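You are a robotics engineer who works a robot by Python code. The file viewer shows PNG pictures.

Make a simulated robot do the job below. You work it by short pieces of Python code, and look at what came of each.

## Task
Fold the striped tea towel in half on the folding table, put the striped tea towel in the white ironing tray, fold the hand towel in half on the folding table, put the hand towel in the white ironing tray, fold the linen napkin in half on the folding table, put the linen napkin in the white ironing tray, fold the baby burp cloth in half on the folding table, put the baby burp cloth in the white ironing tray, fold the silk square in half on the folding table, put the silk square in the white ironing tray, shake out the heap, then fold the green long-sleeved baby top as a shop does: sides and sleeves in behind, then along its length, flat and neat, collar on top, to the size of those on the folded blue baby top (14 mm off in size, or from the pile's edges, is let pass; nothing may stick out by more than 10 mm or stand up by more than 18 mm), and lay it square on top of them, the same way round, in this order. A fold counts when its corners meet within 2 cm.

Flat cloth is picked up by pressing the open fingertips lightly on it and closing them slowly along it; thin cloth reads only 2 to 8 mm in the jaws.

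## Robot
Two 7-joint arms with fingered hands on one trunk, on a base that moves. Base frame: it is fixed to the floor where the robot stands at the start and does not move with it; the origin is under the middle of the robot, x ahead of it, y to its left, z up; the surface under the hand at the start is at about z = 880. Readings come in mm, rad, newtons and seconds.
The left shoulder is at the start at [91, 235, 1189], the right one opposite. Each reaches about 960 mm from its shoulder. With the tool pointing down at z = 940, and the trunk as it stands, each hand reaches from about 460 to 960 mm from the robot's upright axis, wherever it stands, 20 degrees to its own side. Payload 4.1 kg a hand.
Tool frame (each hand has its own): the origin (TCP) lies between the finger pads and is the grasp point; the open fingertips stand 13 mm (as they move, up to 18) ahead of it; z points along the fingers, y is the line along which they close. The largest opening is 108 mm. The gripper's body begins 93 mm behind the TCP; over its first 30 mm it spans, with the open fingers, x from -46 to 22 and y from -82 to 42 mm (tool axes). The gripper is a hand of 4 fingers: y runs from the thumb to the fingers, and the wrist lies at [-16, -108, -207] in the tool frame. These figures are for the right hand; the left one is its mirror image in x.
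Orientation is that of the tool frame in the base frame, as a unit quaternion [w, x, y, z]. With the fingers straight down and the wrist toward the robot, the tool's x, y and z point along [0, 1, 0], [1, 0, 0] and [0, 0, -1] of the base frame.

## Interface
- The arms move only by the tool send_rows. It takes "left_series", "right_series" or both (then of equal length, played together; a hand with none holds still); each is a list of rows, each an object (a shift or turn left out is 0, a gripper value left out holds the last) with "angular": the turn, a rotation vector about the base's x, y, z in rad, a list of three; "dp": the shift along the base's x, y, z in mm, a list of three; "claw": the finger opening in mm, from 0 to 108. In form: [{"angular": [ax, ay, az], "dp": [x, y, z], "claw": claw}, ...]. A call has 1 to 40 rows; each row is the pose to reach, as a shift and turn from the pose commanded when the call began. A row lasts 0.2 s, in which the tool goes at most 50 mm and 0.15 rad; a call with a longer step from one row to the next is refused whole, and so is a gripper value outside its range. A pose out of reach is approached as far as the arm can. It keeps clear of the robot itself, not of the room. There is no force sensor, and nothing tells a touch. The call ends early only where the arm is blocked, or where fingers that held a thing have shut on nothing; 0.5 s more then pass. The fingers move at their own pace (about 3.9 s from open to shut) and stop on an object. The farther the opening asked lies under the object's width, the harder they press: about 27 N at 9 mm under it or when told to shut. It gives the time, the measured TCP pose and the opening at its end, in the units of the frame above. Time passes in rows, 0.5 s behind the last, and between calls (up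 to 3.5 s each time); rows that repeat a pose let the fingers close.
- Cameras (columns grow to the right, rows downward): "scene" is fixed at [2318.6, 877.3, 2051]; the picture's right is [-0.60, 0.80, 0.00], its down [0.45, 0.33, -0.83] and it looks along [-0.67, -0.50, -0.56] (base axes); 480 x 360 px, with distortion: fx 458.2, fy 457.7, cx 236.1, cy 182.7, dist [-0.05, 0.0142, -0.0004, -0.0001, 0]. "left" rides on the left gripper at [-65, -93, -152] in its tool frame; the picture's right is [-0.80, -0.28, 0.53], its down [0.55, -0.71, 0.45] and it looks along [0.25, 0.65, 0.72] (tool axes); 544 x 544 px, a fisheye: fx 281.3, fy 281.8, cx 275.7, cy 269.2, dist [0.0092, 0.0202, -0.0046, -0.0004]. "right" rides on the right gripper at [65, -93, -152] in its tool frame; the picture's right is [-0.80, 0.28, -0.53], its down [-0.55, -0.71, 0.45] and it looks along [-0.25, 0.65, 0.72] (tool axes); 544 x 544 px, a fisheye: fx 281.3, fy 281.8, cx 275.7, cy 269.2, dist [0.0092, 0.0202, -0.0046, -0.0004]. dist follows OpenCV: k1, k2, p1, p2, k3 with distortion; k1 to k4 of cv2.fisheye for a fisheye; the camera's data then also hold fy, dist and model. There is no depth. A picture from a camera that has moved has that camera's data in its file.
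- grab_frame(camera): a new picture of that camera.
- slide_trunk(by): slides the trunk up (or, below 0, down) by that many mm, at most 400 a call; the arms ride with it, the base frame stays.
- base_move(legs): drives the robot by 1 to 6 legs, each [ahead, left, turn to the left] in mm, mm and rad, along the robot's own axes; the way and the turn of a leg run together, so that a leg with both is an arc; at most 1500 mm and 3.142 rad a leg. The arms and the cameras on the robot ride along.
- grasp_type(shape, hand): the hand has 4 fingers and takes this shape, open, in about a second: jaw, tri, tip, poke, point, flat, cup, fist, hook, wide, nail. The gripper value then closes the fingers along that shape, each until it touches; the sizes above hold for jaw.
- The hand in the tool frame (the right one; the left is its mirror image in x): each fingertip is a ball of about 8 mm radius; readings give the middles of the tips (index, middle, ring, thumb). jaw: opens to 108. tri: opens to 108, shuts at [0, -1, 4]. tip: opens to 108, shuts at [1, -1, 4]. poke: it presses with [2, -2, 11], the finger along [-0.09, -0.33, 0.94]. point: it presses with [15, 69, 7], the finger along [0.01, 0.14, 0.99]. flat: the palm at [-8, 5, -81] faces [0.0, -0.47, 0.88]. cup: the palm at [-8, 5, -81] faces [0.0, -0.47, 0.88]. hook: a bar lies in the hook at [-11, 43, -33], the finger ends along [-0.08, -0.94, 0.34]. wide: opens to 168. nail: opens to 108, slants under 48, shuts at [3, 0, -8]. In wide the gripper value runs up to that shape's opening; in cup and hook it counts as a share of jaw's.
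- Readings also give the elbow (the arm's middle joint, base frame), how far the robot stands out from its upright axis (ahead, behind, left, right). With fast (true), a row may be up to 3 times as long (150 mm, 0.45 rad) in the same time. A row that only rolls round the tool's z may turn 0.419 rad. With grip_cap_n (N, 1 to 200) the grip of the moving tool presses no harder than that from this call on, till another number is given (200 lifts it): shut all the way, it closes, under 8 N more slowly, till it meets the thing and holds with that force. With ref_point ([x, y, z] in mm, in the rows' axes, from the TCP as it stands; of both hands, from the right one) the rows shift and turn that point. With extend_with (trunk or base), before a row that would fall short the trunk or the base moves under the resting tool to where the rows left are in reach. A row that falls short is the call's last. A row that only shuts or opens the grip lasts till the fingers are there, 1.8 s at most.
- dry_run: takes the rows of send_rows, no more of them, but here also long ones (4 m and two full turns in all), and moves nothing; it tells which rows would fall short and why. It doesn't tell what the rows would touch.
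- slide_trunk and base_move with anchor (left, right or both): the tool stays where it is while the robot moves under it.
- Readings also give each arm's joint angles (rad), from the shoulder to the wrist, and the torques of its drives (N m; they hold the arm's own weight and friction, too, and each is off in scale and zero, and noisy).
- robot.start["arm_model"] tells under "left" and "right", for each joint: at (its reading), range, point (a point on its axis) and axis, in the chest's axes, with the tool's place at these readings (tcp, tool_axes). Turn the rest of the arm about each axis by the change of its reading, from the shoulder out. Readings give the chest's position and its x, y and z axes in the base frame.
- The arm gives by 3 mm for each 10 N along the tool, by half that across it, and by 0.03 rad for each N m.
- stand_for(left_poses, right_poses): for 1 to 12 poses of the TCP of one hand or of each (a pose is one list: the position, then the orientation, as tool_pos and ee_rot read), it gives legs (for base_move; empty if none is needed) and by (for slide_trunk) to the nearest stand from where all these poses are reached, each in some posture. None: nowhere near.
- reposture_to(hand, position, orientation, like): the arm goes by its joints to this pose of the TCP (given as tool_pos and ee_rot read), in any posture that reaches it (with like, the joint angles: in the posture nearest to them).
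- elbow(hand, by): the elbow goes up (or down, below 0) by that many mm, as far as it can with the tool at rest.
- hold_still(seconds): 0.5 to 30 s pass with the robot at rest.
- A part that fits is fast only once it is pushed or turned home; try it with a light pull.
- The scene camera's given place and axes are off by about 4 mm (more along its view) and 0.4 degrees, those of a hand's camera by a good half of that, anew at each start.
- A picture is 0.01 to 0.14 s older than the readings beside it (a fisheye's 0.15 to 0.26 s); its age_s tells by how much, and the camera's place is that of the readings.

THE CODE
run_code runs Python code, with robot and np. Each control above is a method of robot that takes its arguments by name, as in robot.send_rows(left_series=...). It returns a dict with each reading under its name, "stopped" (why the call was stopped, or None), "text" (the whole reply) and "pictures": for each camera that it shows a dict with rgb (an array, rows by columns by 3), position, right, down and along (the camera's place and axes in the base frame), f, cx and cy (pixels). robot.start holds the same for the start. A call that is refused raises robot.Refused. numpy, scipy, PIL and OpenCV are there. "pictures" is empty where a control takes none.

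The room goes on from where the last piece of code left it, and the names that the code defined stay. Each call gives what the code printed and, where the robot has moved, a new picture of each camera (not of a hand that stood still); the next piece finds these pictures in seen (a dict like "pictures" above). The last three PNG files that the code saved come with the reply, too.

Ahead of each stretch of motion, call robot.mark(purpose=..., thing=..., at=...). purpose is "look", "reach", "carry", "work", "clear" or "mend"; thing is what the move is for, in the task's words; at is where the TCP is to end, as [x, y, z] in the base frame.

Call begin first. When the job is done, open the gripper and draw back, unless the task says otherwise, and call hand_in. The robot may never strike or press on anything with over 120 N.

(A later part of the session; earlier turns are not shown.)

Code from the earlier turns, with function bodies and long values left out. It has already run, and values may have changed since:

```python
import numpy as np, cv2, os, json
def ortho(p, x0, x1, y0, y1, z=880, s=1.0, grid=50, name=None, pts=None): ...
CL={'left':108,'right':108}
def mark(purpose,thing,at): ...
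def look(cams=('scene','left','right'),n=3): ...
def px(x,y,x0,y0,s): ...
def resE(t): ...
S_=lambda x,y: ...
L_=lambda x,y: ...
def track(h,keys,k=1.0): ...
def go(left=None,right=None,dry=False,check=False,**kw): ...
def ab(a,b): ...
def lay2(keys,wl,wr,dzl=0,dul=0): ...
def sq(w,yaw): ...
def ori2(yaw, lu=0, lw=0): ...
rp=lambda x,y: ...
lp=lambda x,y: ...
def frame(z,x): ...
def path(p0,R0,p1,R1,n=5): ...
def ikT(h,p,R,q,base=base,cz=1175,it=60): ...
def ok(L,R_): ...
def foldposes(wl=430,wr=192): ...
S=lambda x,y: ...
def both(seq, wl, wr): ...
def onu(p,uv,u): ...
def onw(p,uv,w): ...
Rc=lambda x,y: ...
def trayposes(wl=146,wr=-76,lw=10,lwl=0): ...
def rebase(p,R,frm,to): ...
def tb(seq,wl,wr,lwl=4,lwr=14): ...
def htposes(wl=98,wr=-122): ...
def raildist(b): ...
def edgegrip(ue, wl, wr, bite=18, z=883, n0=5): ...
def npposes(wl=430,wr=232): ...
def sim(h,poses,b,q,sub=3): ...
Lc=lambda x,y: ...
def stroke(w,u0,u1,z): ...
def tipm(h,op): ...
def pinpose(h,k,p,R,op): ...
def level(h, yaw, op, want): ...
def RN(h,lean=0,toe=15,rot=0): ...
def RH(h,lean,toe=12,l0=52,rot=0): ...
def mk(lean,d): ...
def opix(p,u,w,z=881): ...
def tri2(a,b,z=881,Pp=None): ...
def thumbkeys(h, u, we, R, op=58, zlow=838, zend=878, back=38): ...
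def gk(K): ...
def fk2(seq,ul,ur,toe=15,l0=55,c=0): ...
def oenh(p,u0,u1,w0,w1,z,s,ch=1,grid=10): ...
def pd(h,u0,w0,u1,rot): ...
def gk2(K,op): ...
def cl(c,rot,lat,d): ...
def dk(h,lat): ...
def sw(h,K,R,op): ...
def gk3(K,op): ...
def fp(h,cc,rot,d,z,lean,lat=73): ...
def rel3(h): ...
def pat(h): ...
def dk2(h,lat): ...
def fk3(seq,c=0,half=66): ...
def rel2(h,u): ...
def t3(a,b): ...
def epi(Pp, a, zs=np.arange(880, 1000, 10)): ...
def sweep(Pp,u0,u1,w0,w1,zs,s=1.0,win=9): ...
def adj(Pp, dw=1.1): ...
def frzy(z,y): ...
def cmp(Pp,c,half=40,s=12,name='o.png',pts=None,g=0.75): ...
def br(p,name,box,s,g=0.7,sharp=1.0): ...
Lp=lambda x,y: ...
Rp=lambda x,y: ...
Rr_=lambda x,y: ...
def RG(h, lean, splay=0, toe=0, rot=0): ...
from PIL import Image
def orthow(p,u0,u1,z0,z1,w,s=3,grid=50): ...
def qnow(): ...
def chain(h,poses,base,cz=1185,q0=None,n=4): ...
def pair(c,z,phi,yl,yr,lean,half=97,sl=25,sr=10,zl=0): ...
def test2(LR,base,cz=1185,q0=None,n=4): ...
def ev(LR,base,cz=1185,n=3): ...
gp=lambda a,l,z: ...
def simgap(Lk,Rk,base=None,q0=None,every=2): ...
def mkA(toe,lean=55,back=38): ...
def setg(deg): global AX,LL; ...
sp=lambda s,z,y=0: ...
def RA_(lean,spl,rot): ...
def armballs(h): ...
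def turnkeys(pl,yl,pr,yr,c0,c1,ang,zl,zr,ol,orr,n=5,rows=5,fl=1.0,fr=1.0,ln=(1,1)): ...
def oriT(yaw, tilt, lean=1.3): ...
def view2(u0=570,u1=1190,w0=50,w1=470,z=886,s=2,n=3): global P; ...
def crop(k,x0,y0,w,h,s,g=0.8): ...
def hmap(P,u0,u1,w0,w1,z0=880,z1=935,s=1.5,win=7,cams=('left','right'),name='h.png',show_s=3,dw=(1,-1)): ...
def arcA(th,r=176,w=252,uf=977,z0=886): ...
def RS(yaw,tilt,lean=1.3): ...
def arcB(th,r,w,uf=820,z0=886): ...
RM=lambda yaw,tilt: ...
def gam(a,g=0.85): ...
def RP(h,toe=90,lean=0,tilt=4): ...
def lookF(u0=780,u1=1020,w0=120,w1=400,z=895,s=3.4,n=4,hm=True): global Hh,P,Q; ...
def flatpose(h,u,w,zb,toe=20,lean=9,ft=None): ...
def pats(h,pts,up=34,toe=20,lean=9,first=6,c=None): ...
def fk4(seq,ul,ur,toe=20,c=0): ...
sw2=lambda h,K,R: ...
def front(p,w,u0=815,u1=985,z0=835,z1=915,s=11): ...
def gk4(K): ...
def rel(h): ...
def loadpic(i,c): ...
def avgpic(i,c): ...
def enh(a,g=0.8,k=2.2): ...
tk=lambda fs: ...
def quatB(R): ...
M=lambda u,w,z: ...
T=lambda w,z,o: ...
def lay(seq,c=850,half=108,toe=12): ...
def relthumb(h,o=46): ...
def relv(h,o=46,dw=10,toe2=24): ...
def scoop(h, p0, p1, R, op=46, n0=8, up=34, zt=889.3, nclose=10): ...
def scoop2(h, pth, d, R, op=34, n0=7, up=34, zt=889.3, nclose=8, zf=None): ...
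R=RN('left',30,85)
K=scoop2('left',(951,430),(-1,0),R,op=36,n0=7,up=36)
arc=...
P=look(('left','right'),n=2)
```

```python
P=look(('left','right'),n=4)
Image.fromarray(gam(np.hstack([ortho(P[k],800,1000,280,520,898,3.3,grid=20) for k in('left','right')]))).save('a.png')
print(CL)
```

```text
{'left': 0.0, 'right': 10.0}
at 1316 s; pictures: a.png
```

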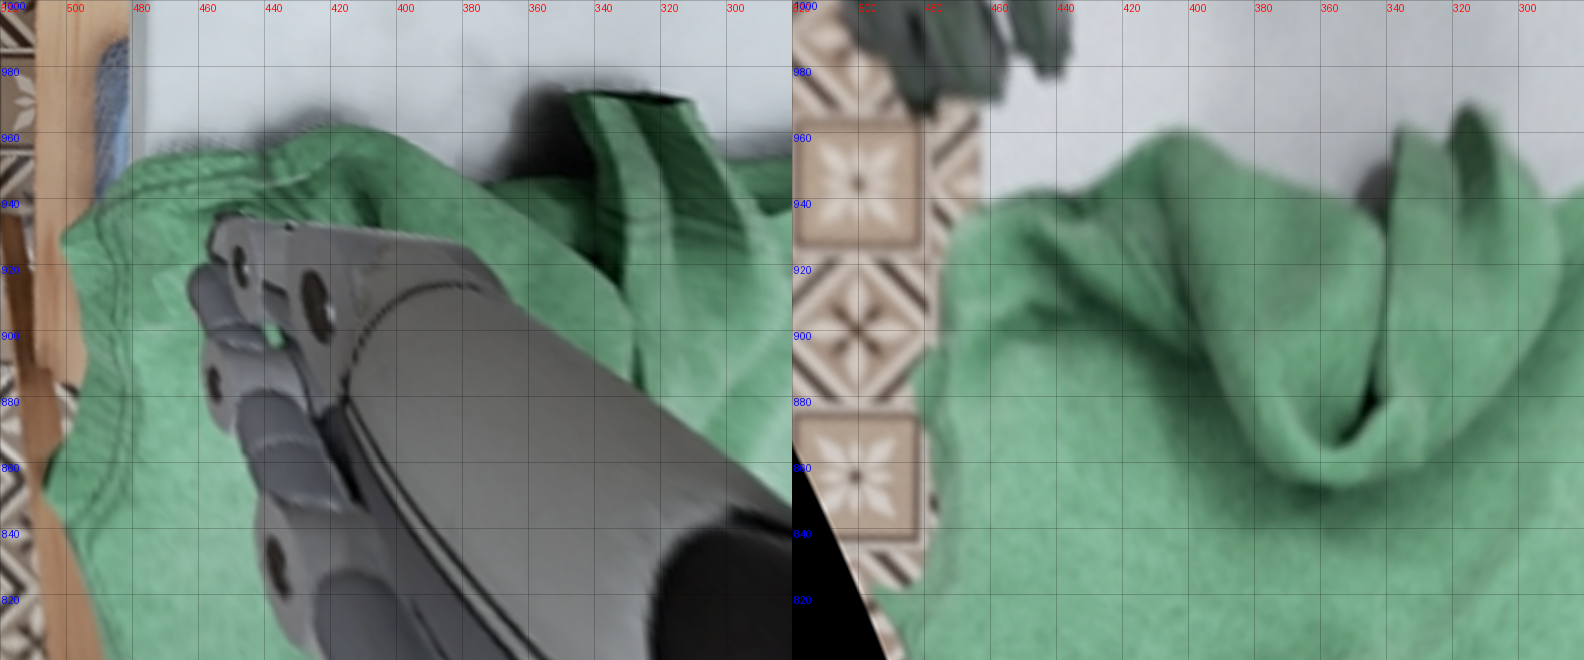

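```python
h='left'; R=RN(h,12,82); o=50
e=np.array([941,414,896.]); a=pinpose(h,3,(975,416,890),R,o)
print(a.round(1),(a+tipm(h,o)@R.T).round(),(e+tipm(h,6)@R.T).round())
K=[(7,a+[0,2,36],R,o),(3,a,None,o),(10,e,None,0),(3,None,None,0)]
mark('mend','green baby top, shoulder',e)
r=go(K,None,check=True,grip_cap_n=12)
P=look(('left','right'),n=2); cmp(P,(940,420,900),half=60,s=7,name='o.png')
```

```text
[943.1 414.2 899.4] [[910. 419. 902.]
 [912. 400. 902.]
 [915. 382. 906.]
 [975. 416. 890.]] [[928. 421. 894.]
 [931. 402. 894.]
 [934. 385. 898.]
 [952. 416. 891.]]
t 1321.8 stopped None base [881.1 951.1 -90.1] chest z 1191.4
  left [941.3 414.7 897.1] off cmd [0.3 0.7 1.1] rot 0.007 open 9.5 q [ 1.09  1.05 -1.31  2.16  1.43 -0.56 -0.16]
  right [ 703.1  267.4 1005.4] off cmd [-0.4  0.6  0.1] rot 0.003 open 11.3 q [ 1.32  1.13 -1.22  1.81  1.72 -0.83 -0.17]
at 1323 s; pictures: scene, left, o.png
```

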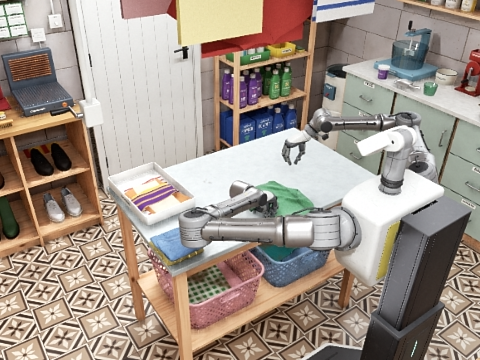

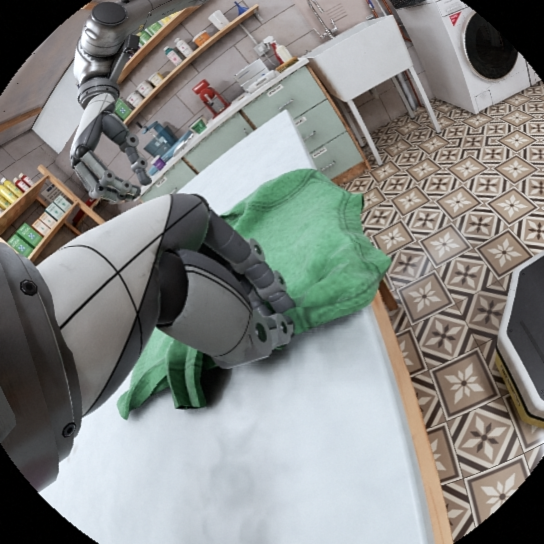

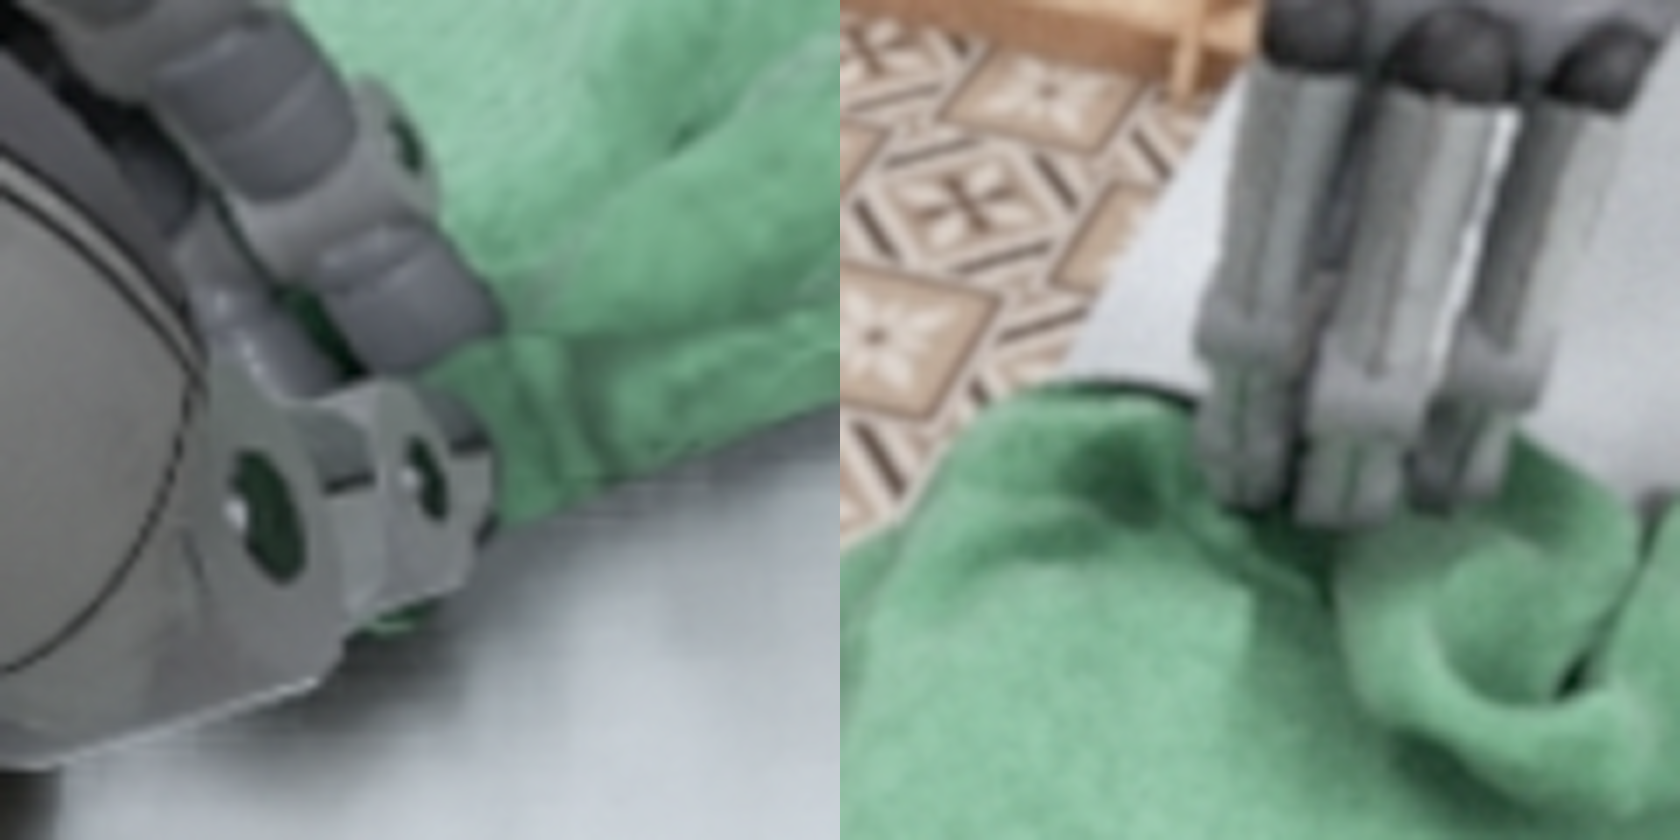

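```python
mark('work','green baby top, shoulder fold',(925,458,938))
r=go([(3,(955,436,922),RN('left',12,84),0),(3,(948,456,938),RN('left',4,85),0),(2,(925,458,938),RN('left',-8,85),0)],None,check=True)
P=look(('left','right'),n=2)
Image.fromarray(np.hstack([P['left']['rgb'],P['right']['rgb']])).save('b.png')
cmp(P,(925,440,905),half=75,s=5.5,name='o.png')
```

```text
t 1324.8 stopped None base [881.1 951.1 -90.1] chest z 1191.2
  left [925.3 458.3 938.7] off cmd [0.3 0.3 0.7] rot 0.005 open 6.1 q [ 1.35  0.95 -1.37  2.27  1.39 -0.93  0.14]
  right [ 703.4  267.6 1005.7] off cmd [-0.1  0.8  0.4] rot 0.003 open 11.3 q [ 1.32  1.13 -1.22  1.81  1.72 -0.83 -0.17]
at 1325 s; pictures: scene, left, b.png, o.png
```

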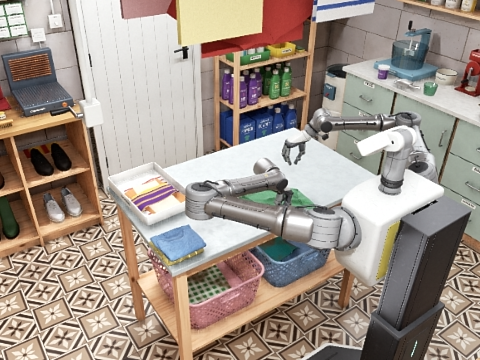

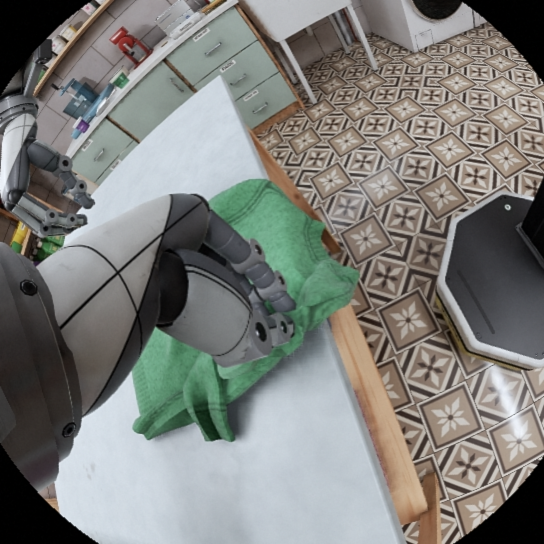

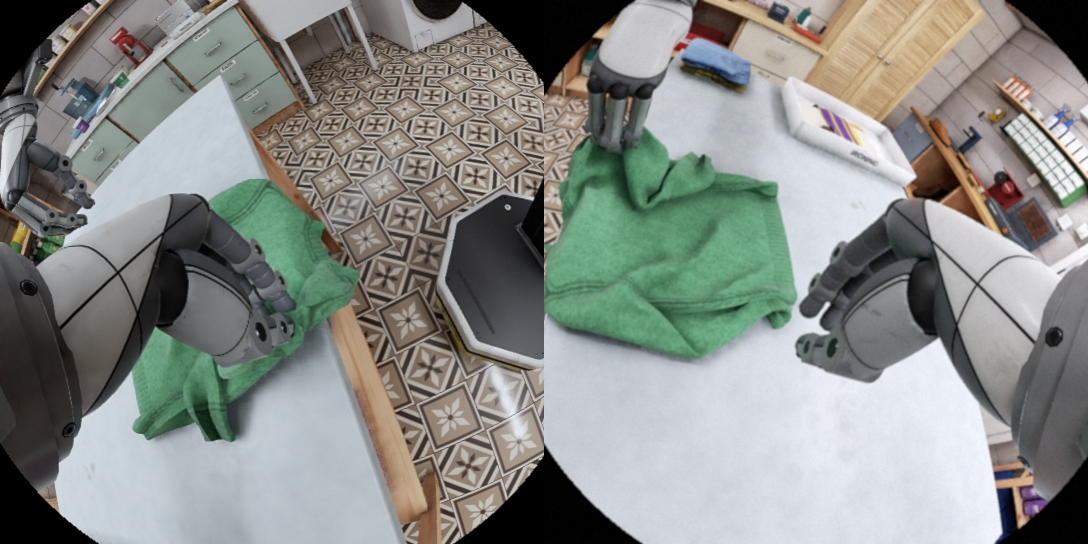

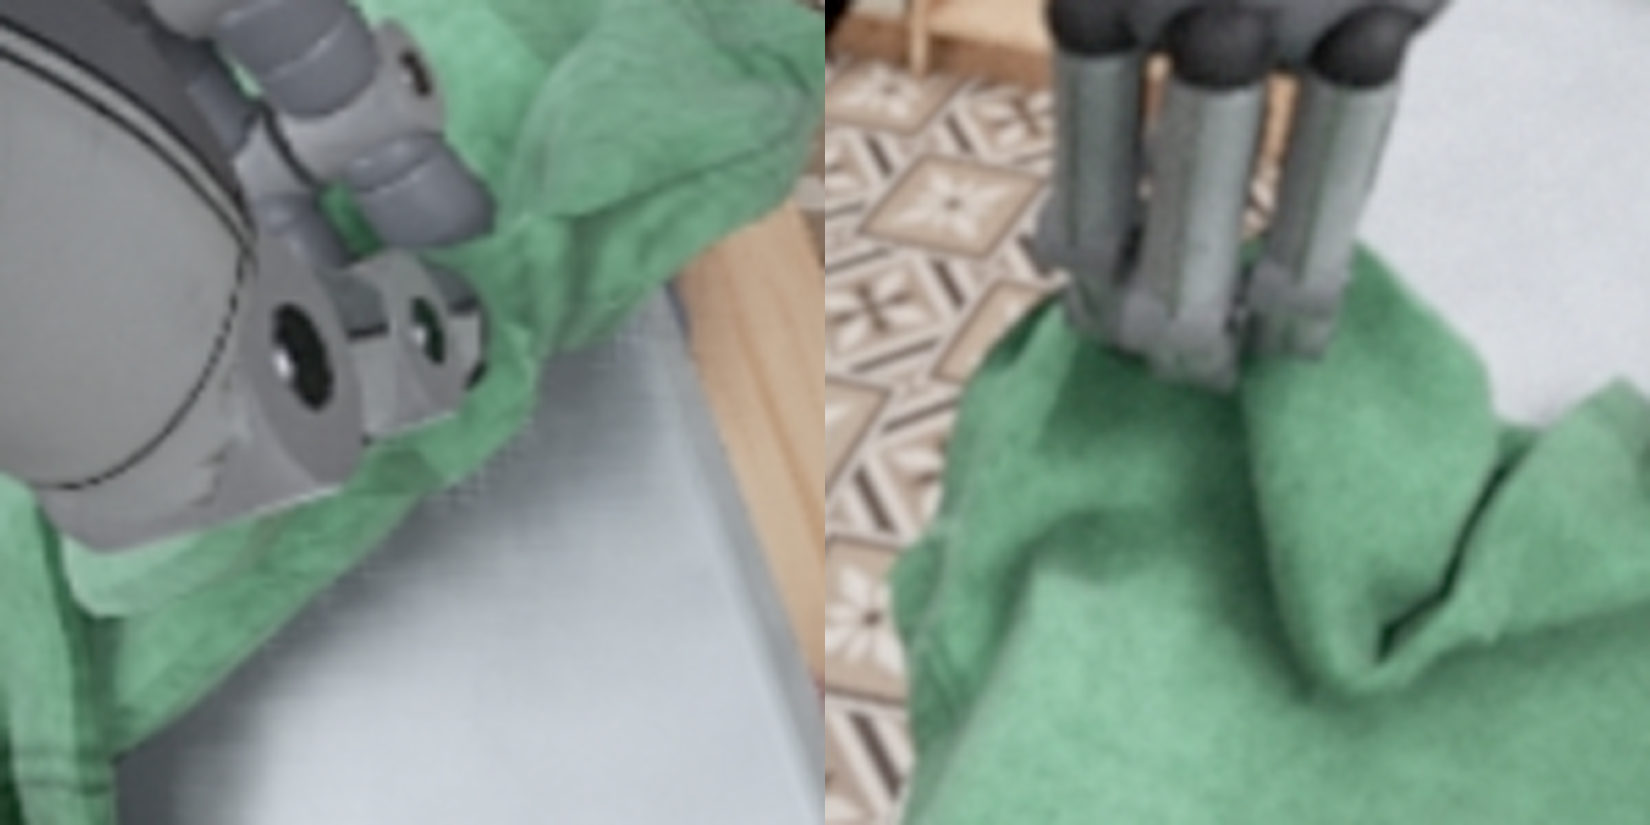

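```python
Image.fromarray(gam(np.hstack([ortho(P[k],690,1020,160,540,888,2.1,grid=20) for k in('left','right')]))).save('a.png')
```

```text
at 1325 s; pictures: a.png
```

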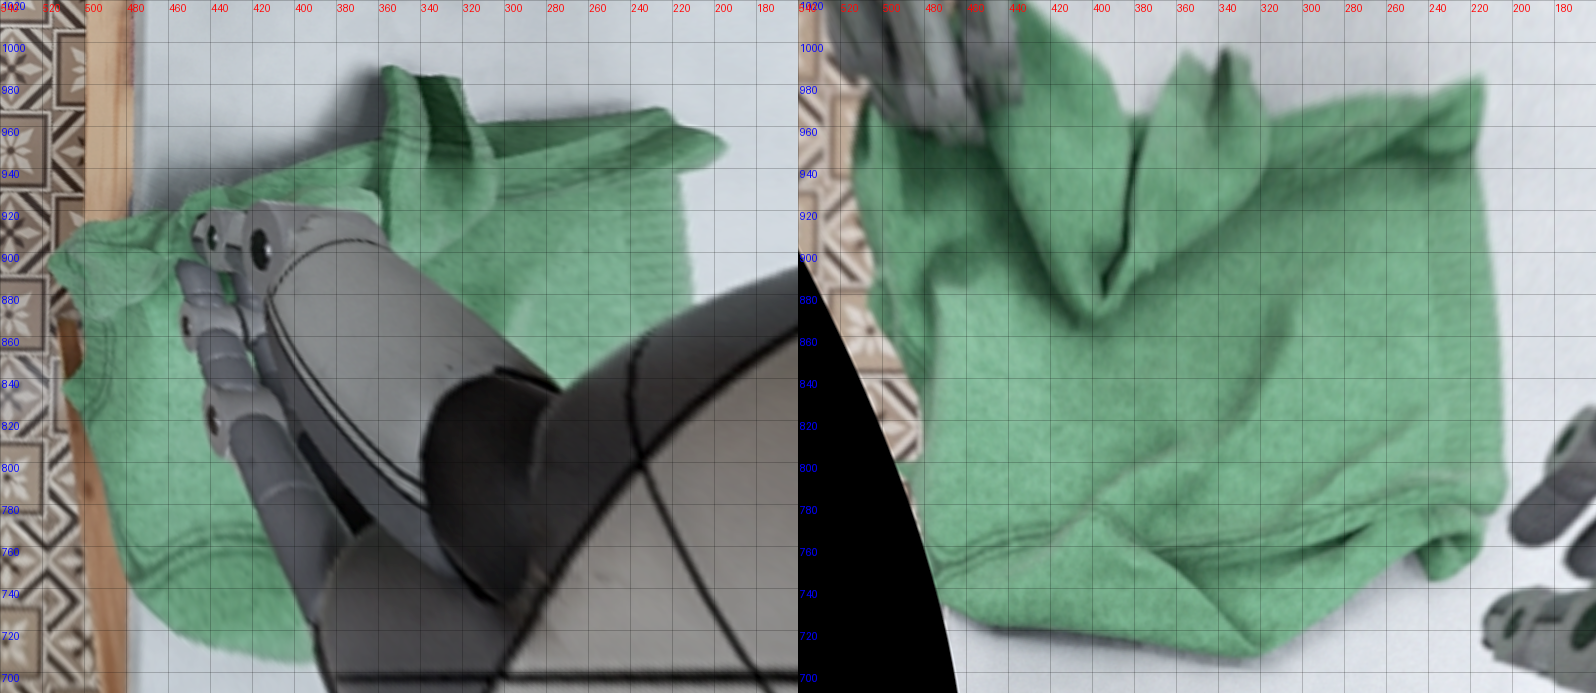

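```python
mark('work','green baby top, shoulder fold',(970,463,912))
r=go([(3,(952,460,930),RN('left',4,85),0),(3,(970,463,911),RN('left',16,85),0)],None,check=True)
P=look(('left','right'),n=2)
cmp(P,(925,450,900),half=75,s=5.5,name='o.png')
Image.fromarray(gam(np.hstack([ortho(P[k],690,1020,160,540,888,2.1,grid=20) for k in('left','right')]))).save('a.png')
```

```text
t 1327.5 stopped None base [881.1 951.1 -90.1] chest z 1191.2
  left [970.5 463.3 910.9] off cmd [ 0.5  0.3 -0.1] rot 0.007 open 6.0 q [ 1.04  1.2  -1.29  2.3   1.54 -0.48 -0.3 ]
  right [ 703.3  267.3 1005.4] off cmd [-0.2  0.5  0.1] rot 0.000 open 11.3 q [ 1.32  1.13 -1.22  1.81  1.72 -0.83 -0.17]
at 1327 s; pictures: scene, left, o.png, a.png
```

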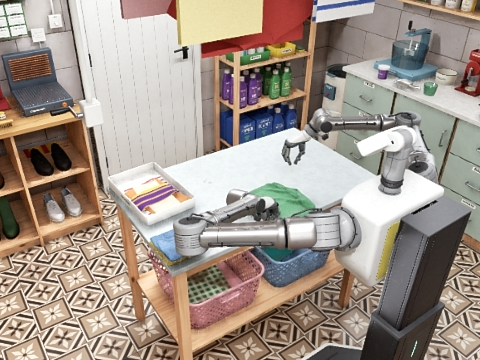

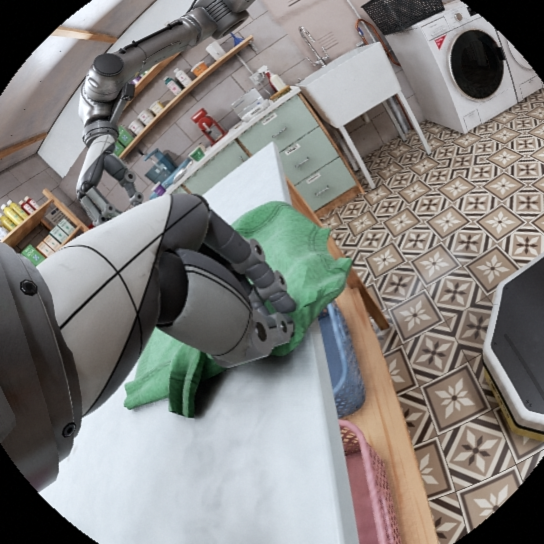

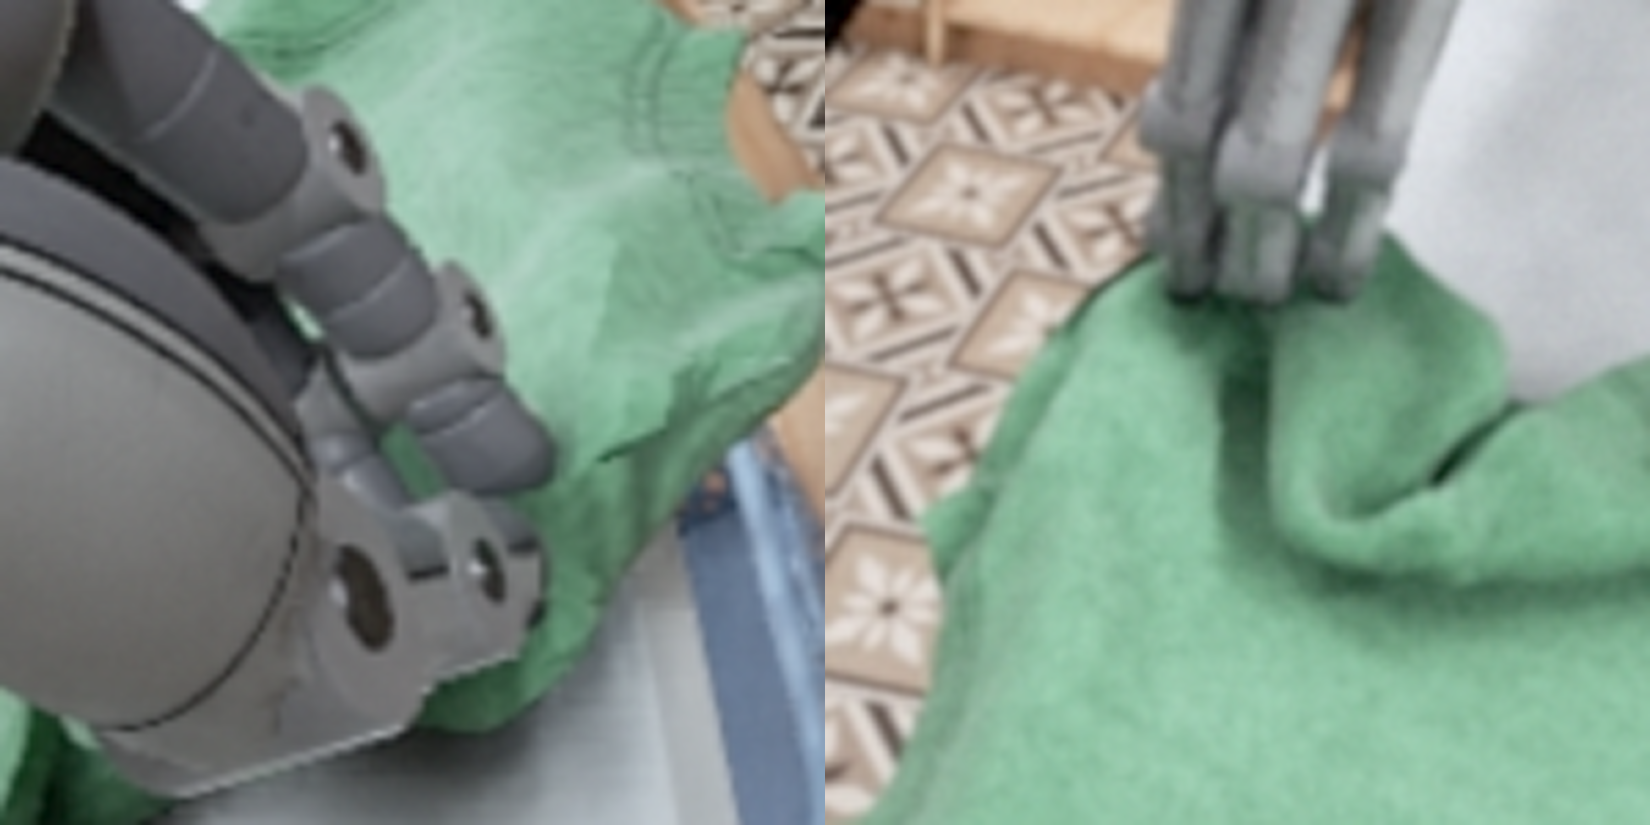

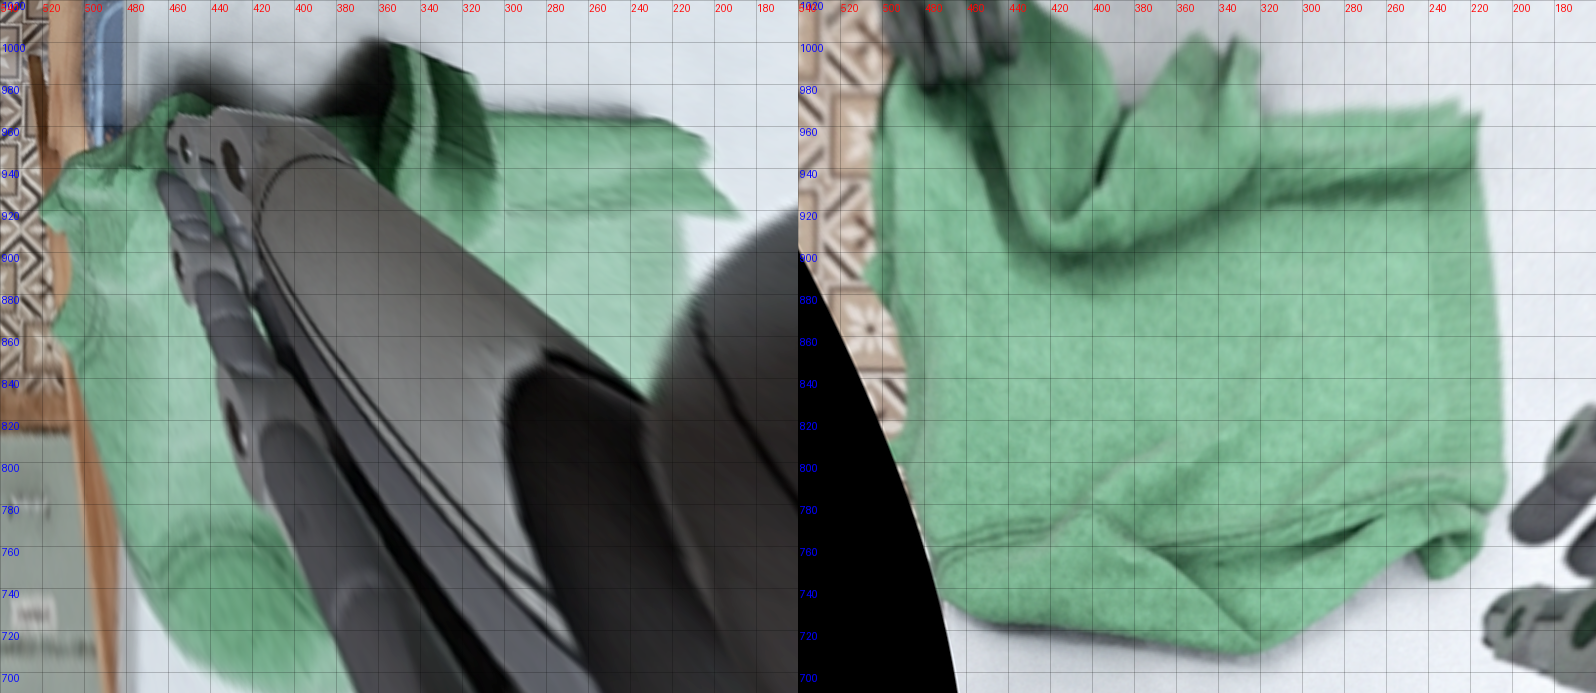

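```python
mark('work','green baby top, shoulder fold',(914,460,908))
r=go([(2,(957,463,923),RN('left',6,85),0),(3,(934,462,925),RN('left',-12,85),0),(3,(914,460,908),RN('left',-27,85),0)],None,check=True)
P=look(('left','right'),n=2)
cmp(P,(925,450,900),half=75,s=5.5,name='o.png')
Image.fromarray(gam(np.hstack([ortho(P[k],690,1020,160,540,888,2.1,grid=20) for k in('left','right')]))).save('a.png')
```

```text
t 1330.3 stopped None base [881.1 951.1 -90.1] chest z 1191.5
  left [913.6 460.5 907.6] off cmd [-0.4  0.5 -0.4] rot 0.004 open 6.0 q [ 1.46  0.73 -1.49  2.14  1.42 -1.19  0.24]
  right [ 702.4  267.4 1005.2] off cmd [-1.   0.6 -0.1] rot 0.003 open 11.3 q [ 1.32  1.13 -1.22  1.81  1.72 -0.83 -0.17]
at 1330 s; pictures: scene, left, o.png, a.png
```

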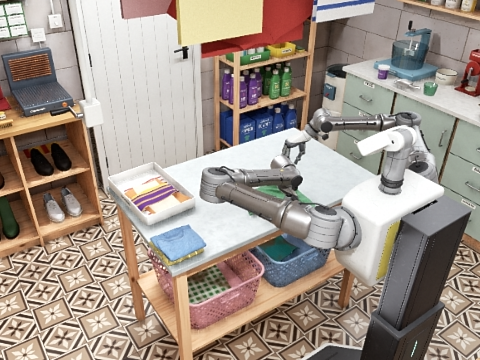

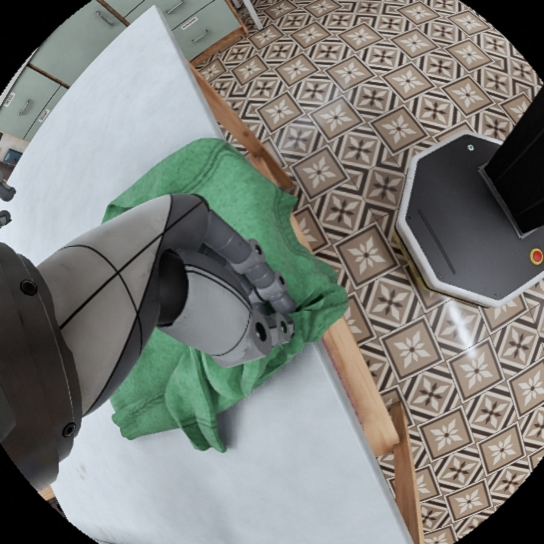

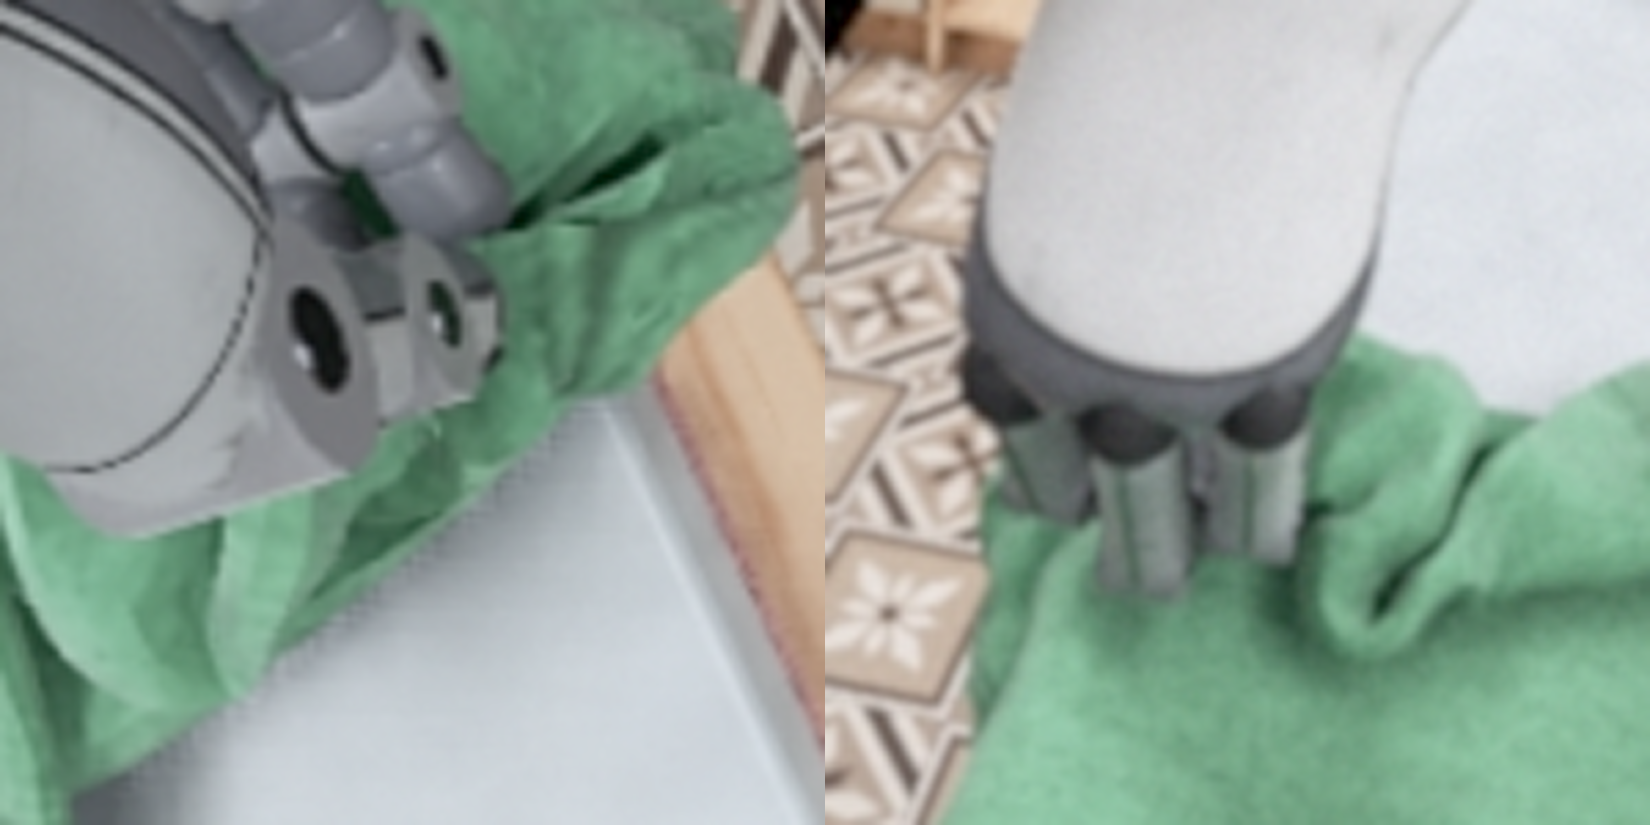

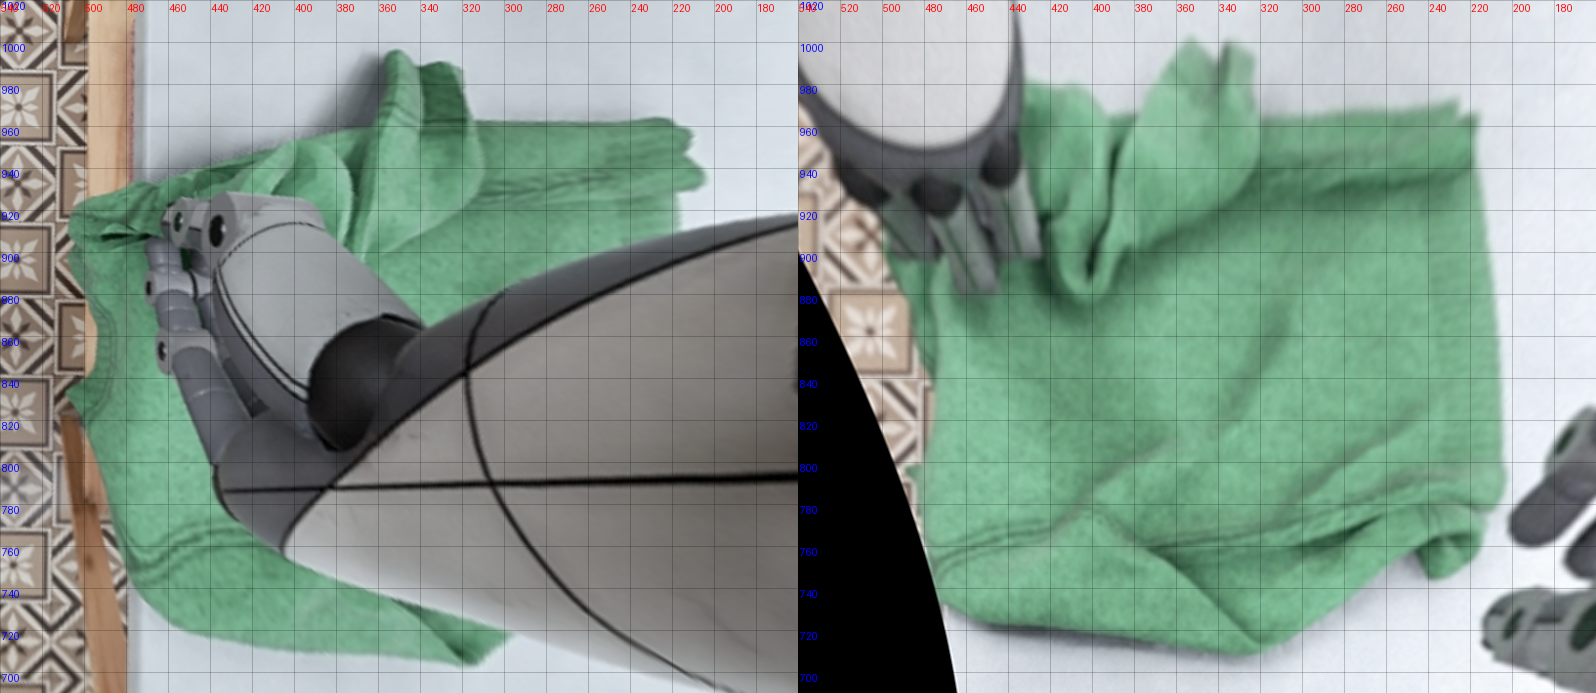

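```python
h='left'; R0=RN(h,-24,85); p=np.array([921,461,905.]); m=p+R0@tipm(h,5)[1]; o=44
q=pinpose(h,1,m+[-7,0,2],R0,o)
mark('clear','green baby top',(975,335,985))
r=go([(2,p,R0,0),(7,q,R0,o),(1,None,None,o),(3,q+[4,-4,38],RN(h,-14,85),o),(5,(985,340,990),RN(h,3,62),o)],None,check=True)
P=look(('left','right','scene'),n=3)
Image.fromarray(gam(np.hstack([ortho(P[k],720,1020,180,540,898,2.2,grid=20) for k in('left','right')]))).save('a.png')
cmp(P,(925,420,900),half=95,s=4.3,name='o.png')
Hh,Q=hmap(P,820,1000,240,500,z0=880,z1=935,show_s=4)
```

```text
t 1335.1 stopped None base [881.1 951.1 -90.1] chest z 1193.9
  left [985.8 340.  989.3] off cmd [ 0.8 -0.  -0.7] rot 0.004 open 44.2 q [ 1.29  1.1  -1.26  2.09  1.4  -0.79  0.24]
  right [ 702.9  267.3 1005.3] off cmd [-0.6  0.5  0. ] rot 0.003 open 11.3 q [ 1.31  1.13 -1.21  1.81  1.71 -0.83 -0.17]
at 1335 s; pictures: scene, left, a.png, o.png, h.png
```

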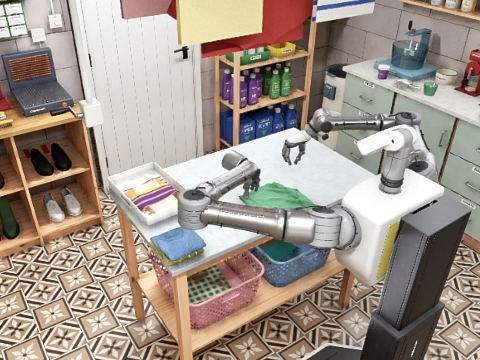

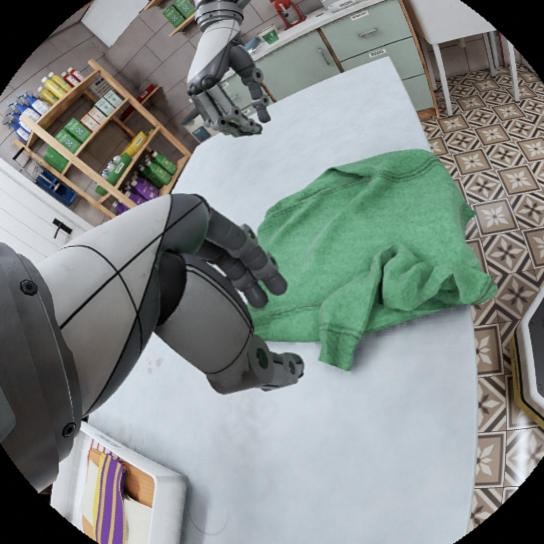

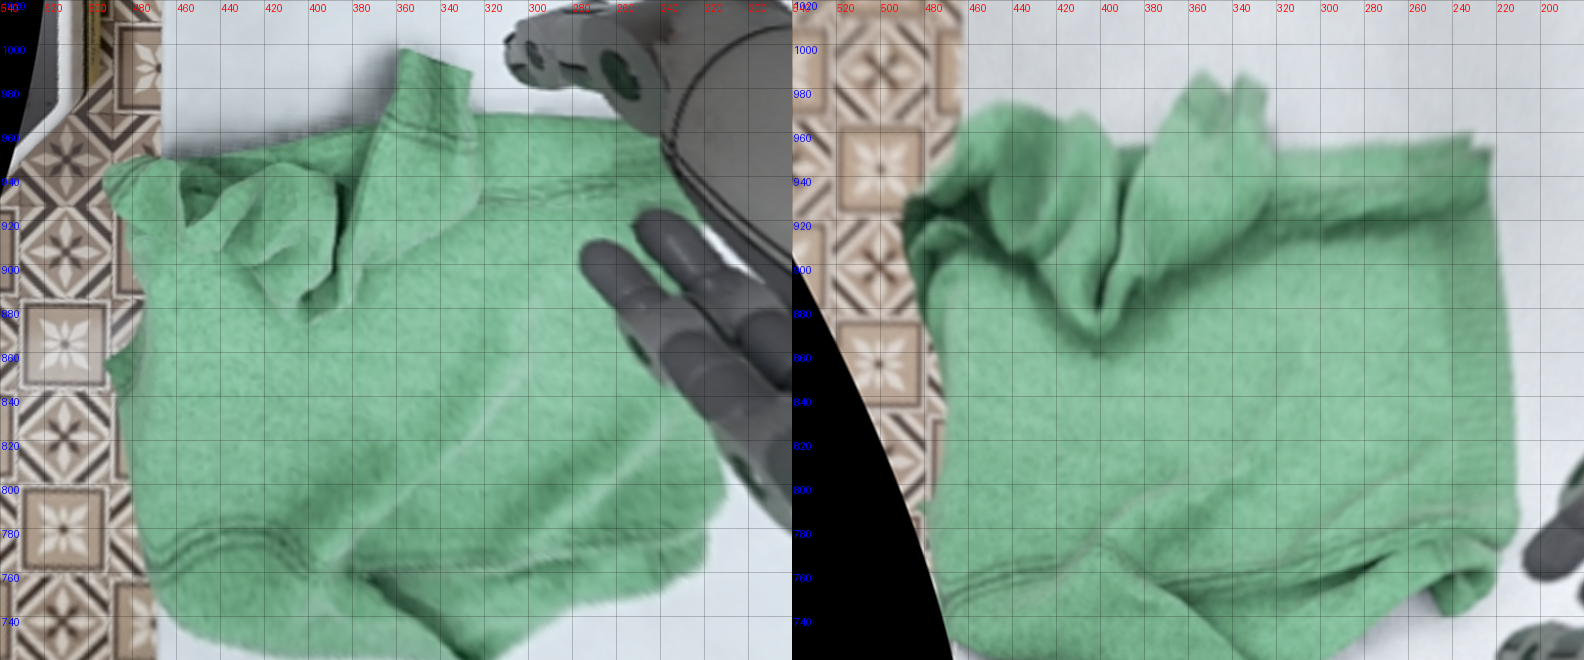

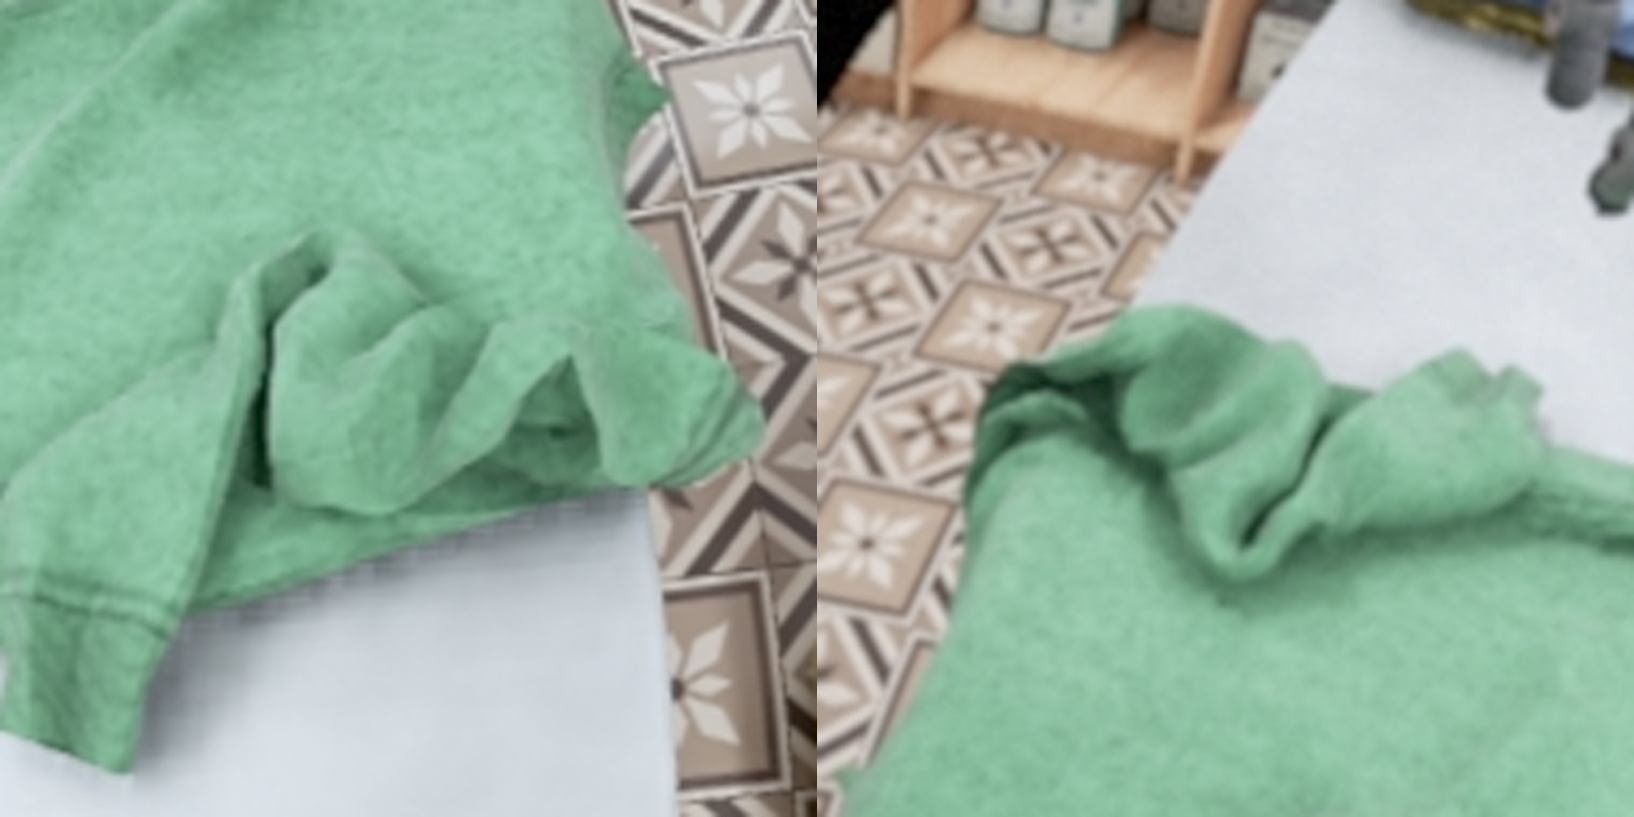

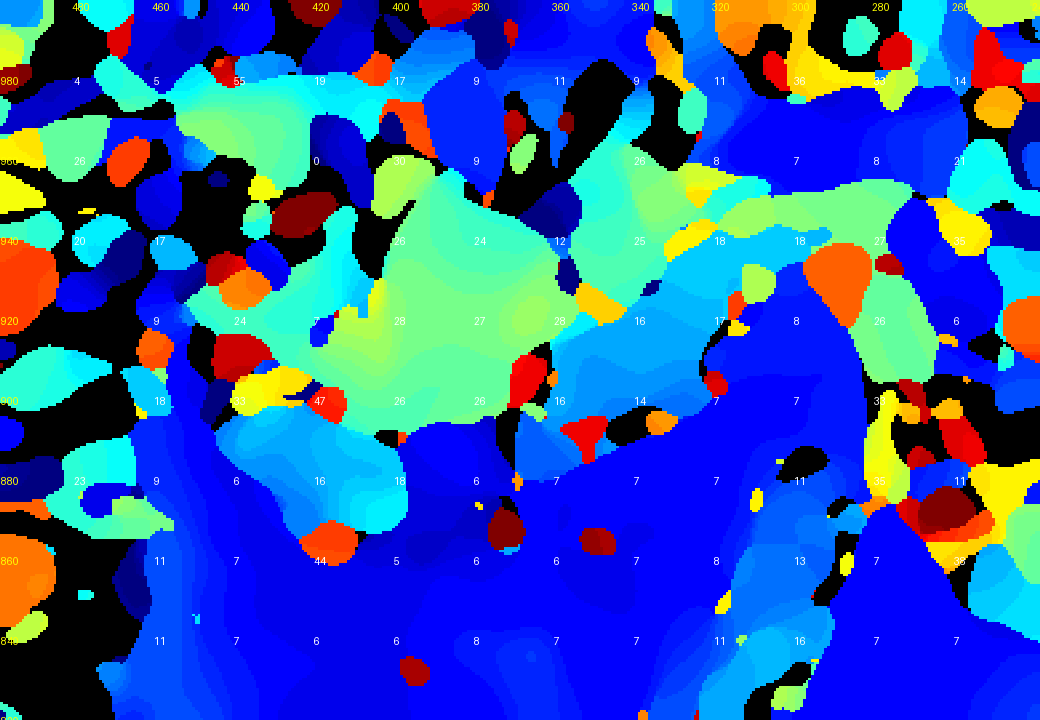

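```python
h='left'; R=RN(h,26,-8)
K=scoop(h,(979,385),(977,354),R,op=44,n0=9,up=40)
print([np.round(k[1],1) for k in K[:4]], (K[3][1]+tipm(h,4)@R.T).round())
arc=[(3,(975,335,928),RN(h,22,10),0),(4,(955,295,942),RN(h,20,42),0),(3,(928,268,938),RN(h,20,66),0)]
print(ok(K+arc,None), simgap(K+arc,None))
cmp(P,(975,350,895),half=35,s=11,name='o.png',pts=[(992,362,895),(985,328,895),(977,365,895),(977,365,881)])
```

```text
[array([980.6, 362.9, 944.9]), array([980.4, 358.9, 904.9]), array([978.7, 335.4, 902.8]), array([978.9, 347.4, 895.9])] [[ 972.  336.  897.]
 [ 990.  338.  897.]
 [1008.  342.  900.]
 [ 977.  356.  888.]]
OK ('err', 0, 'mg', np.float64(0.19), 'min gap', 159, 'lowest elbow', 995)
at 1335 s; pictures: scene, o.png
```

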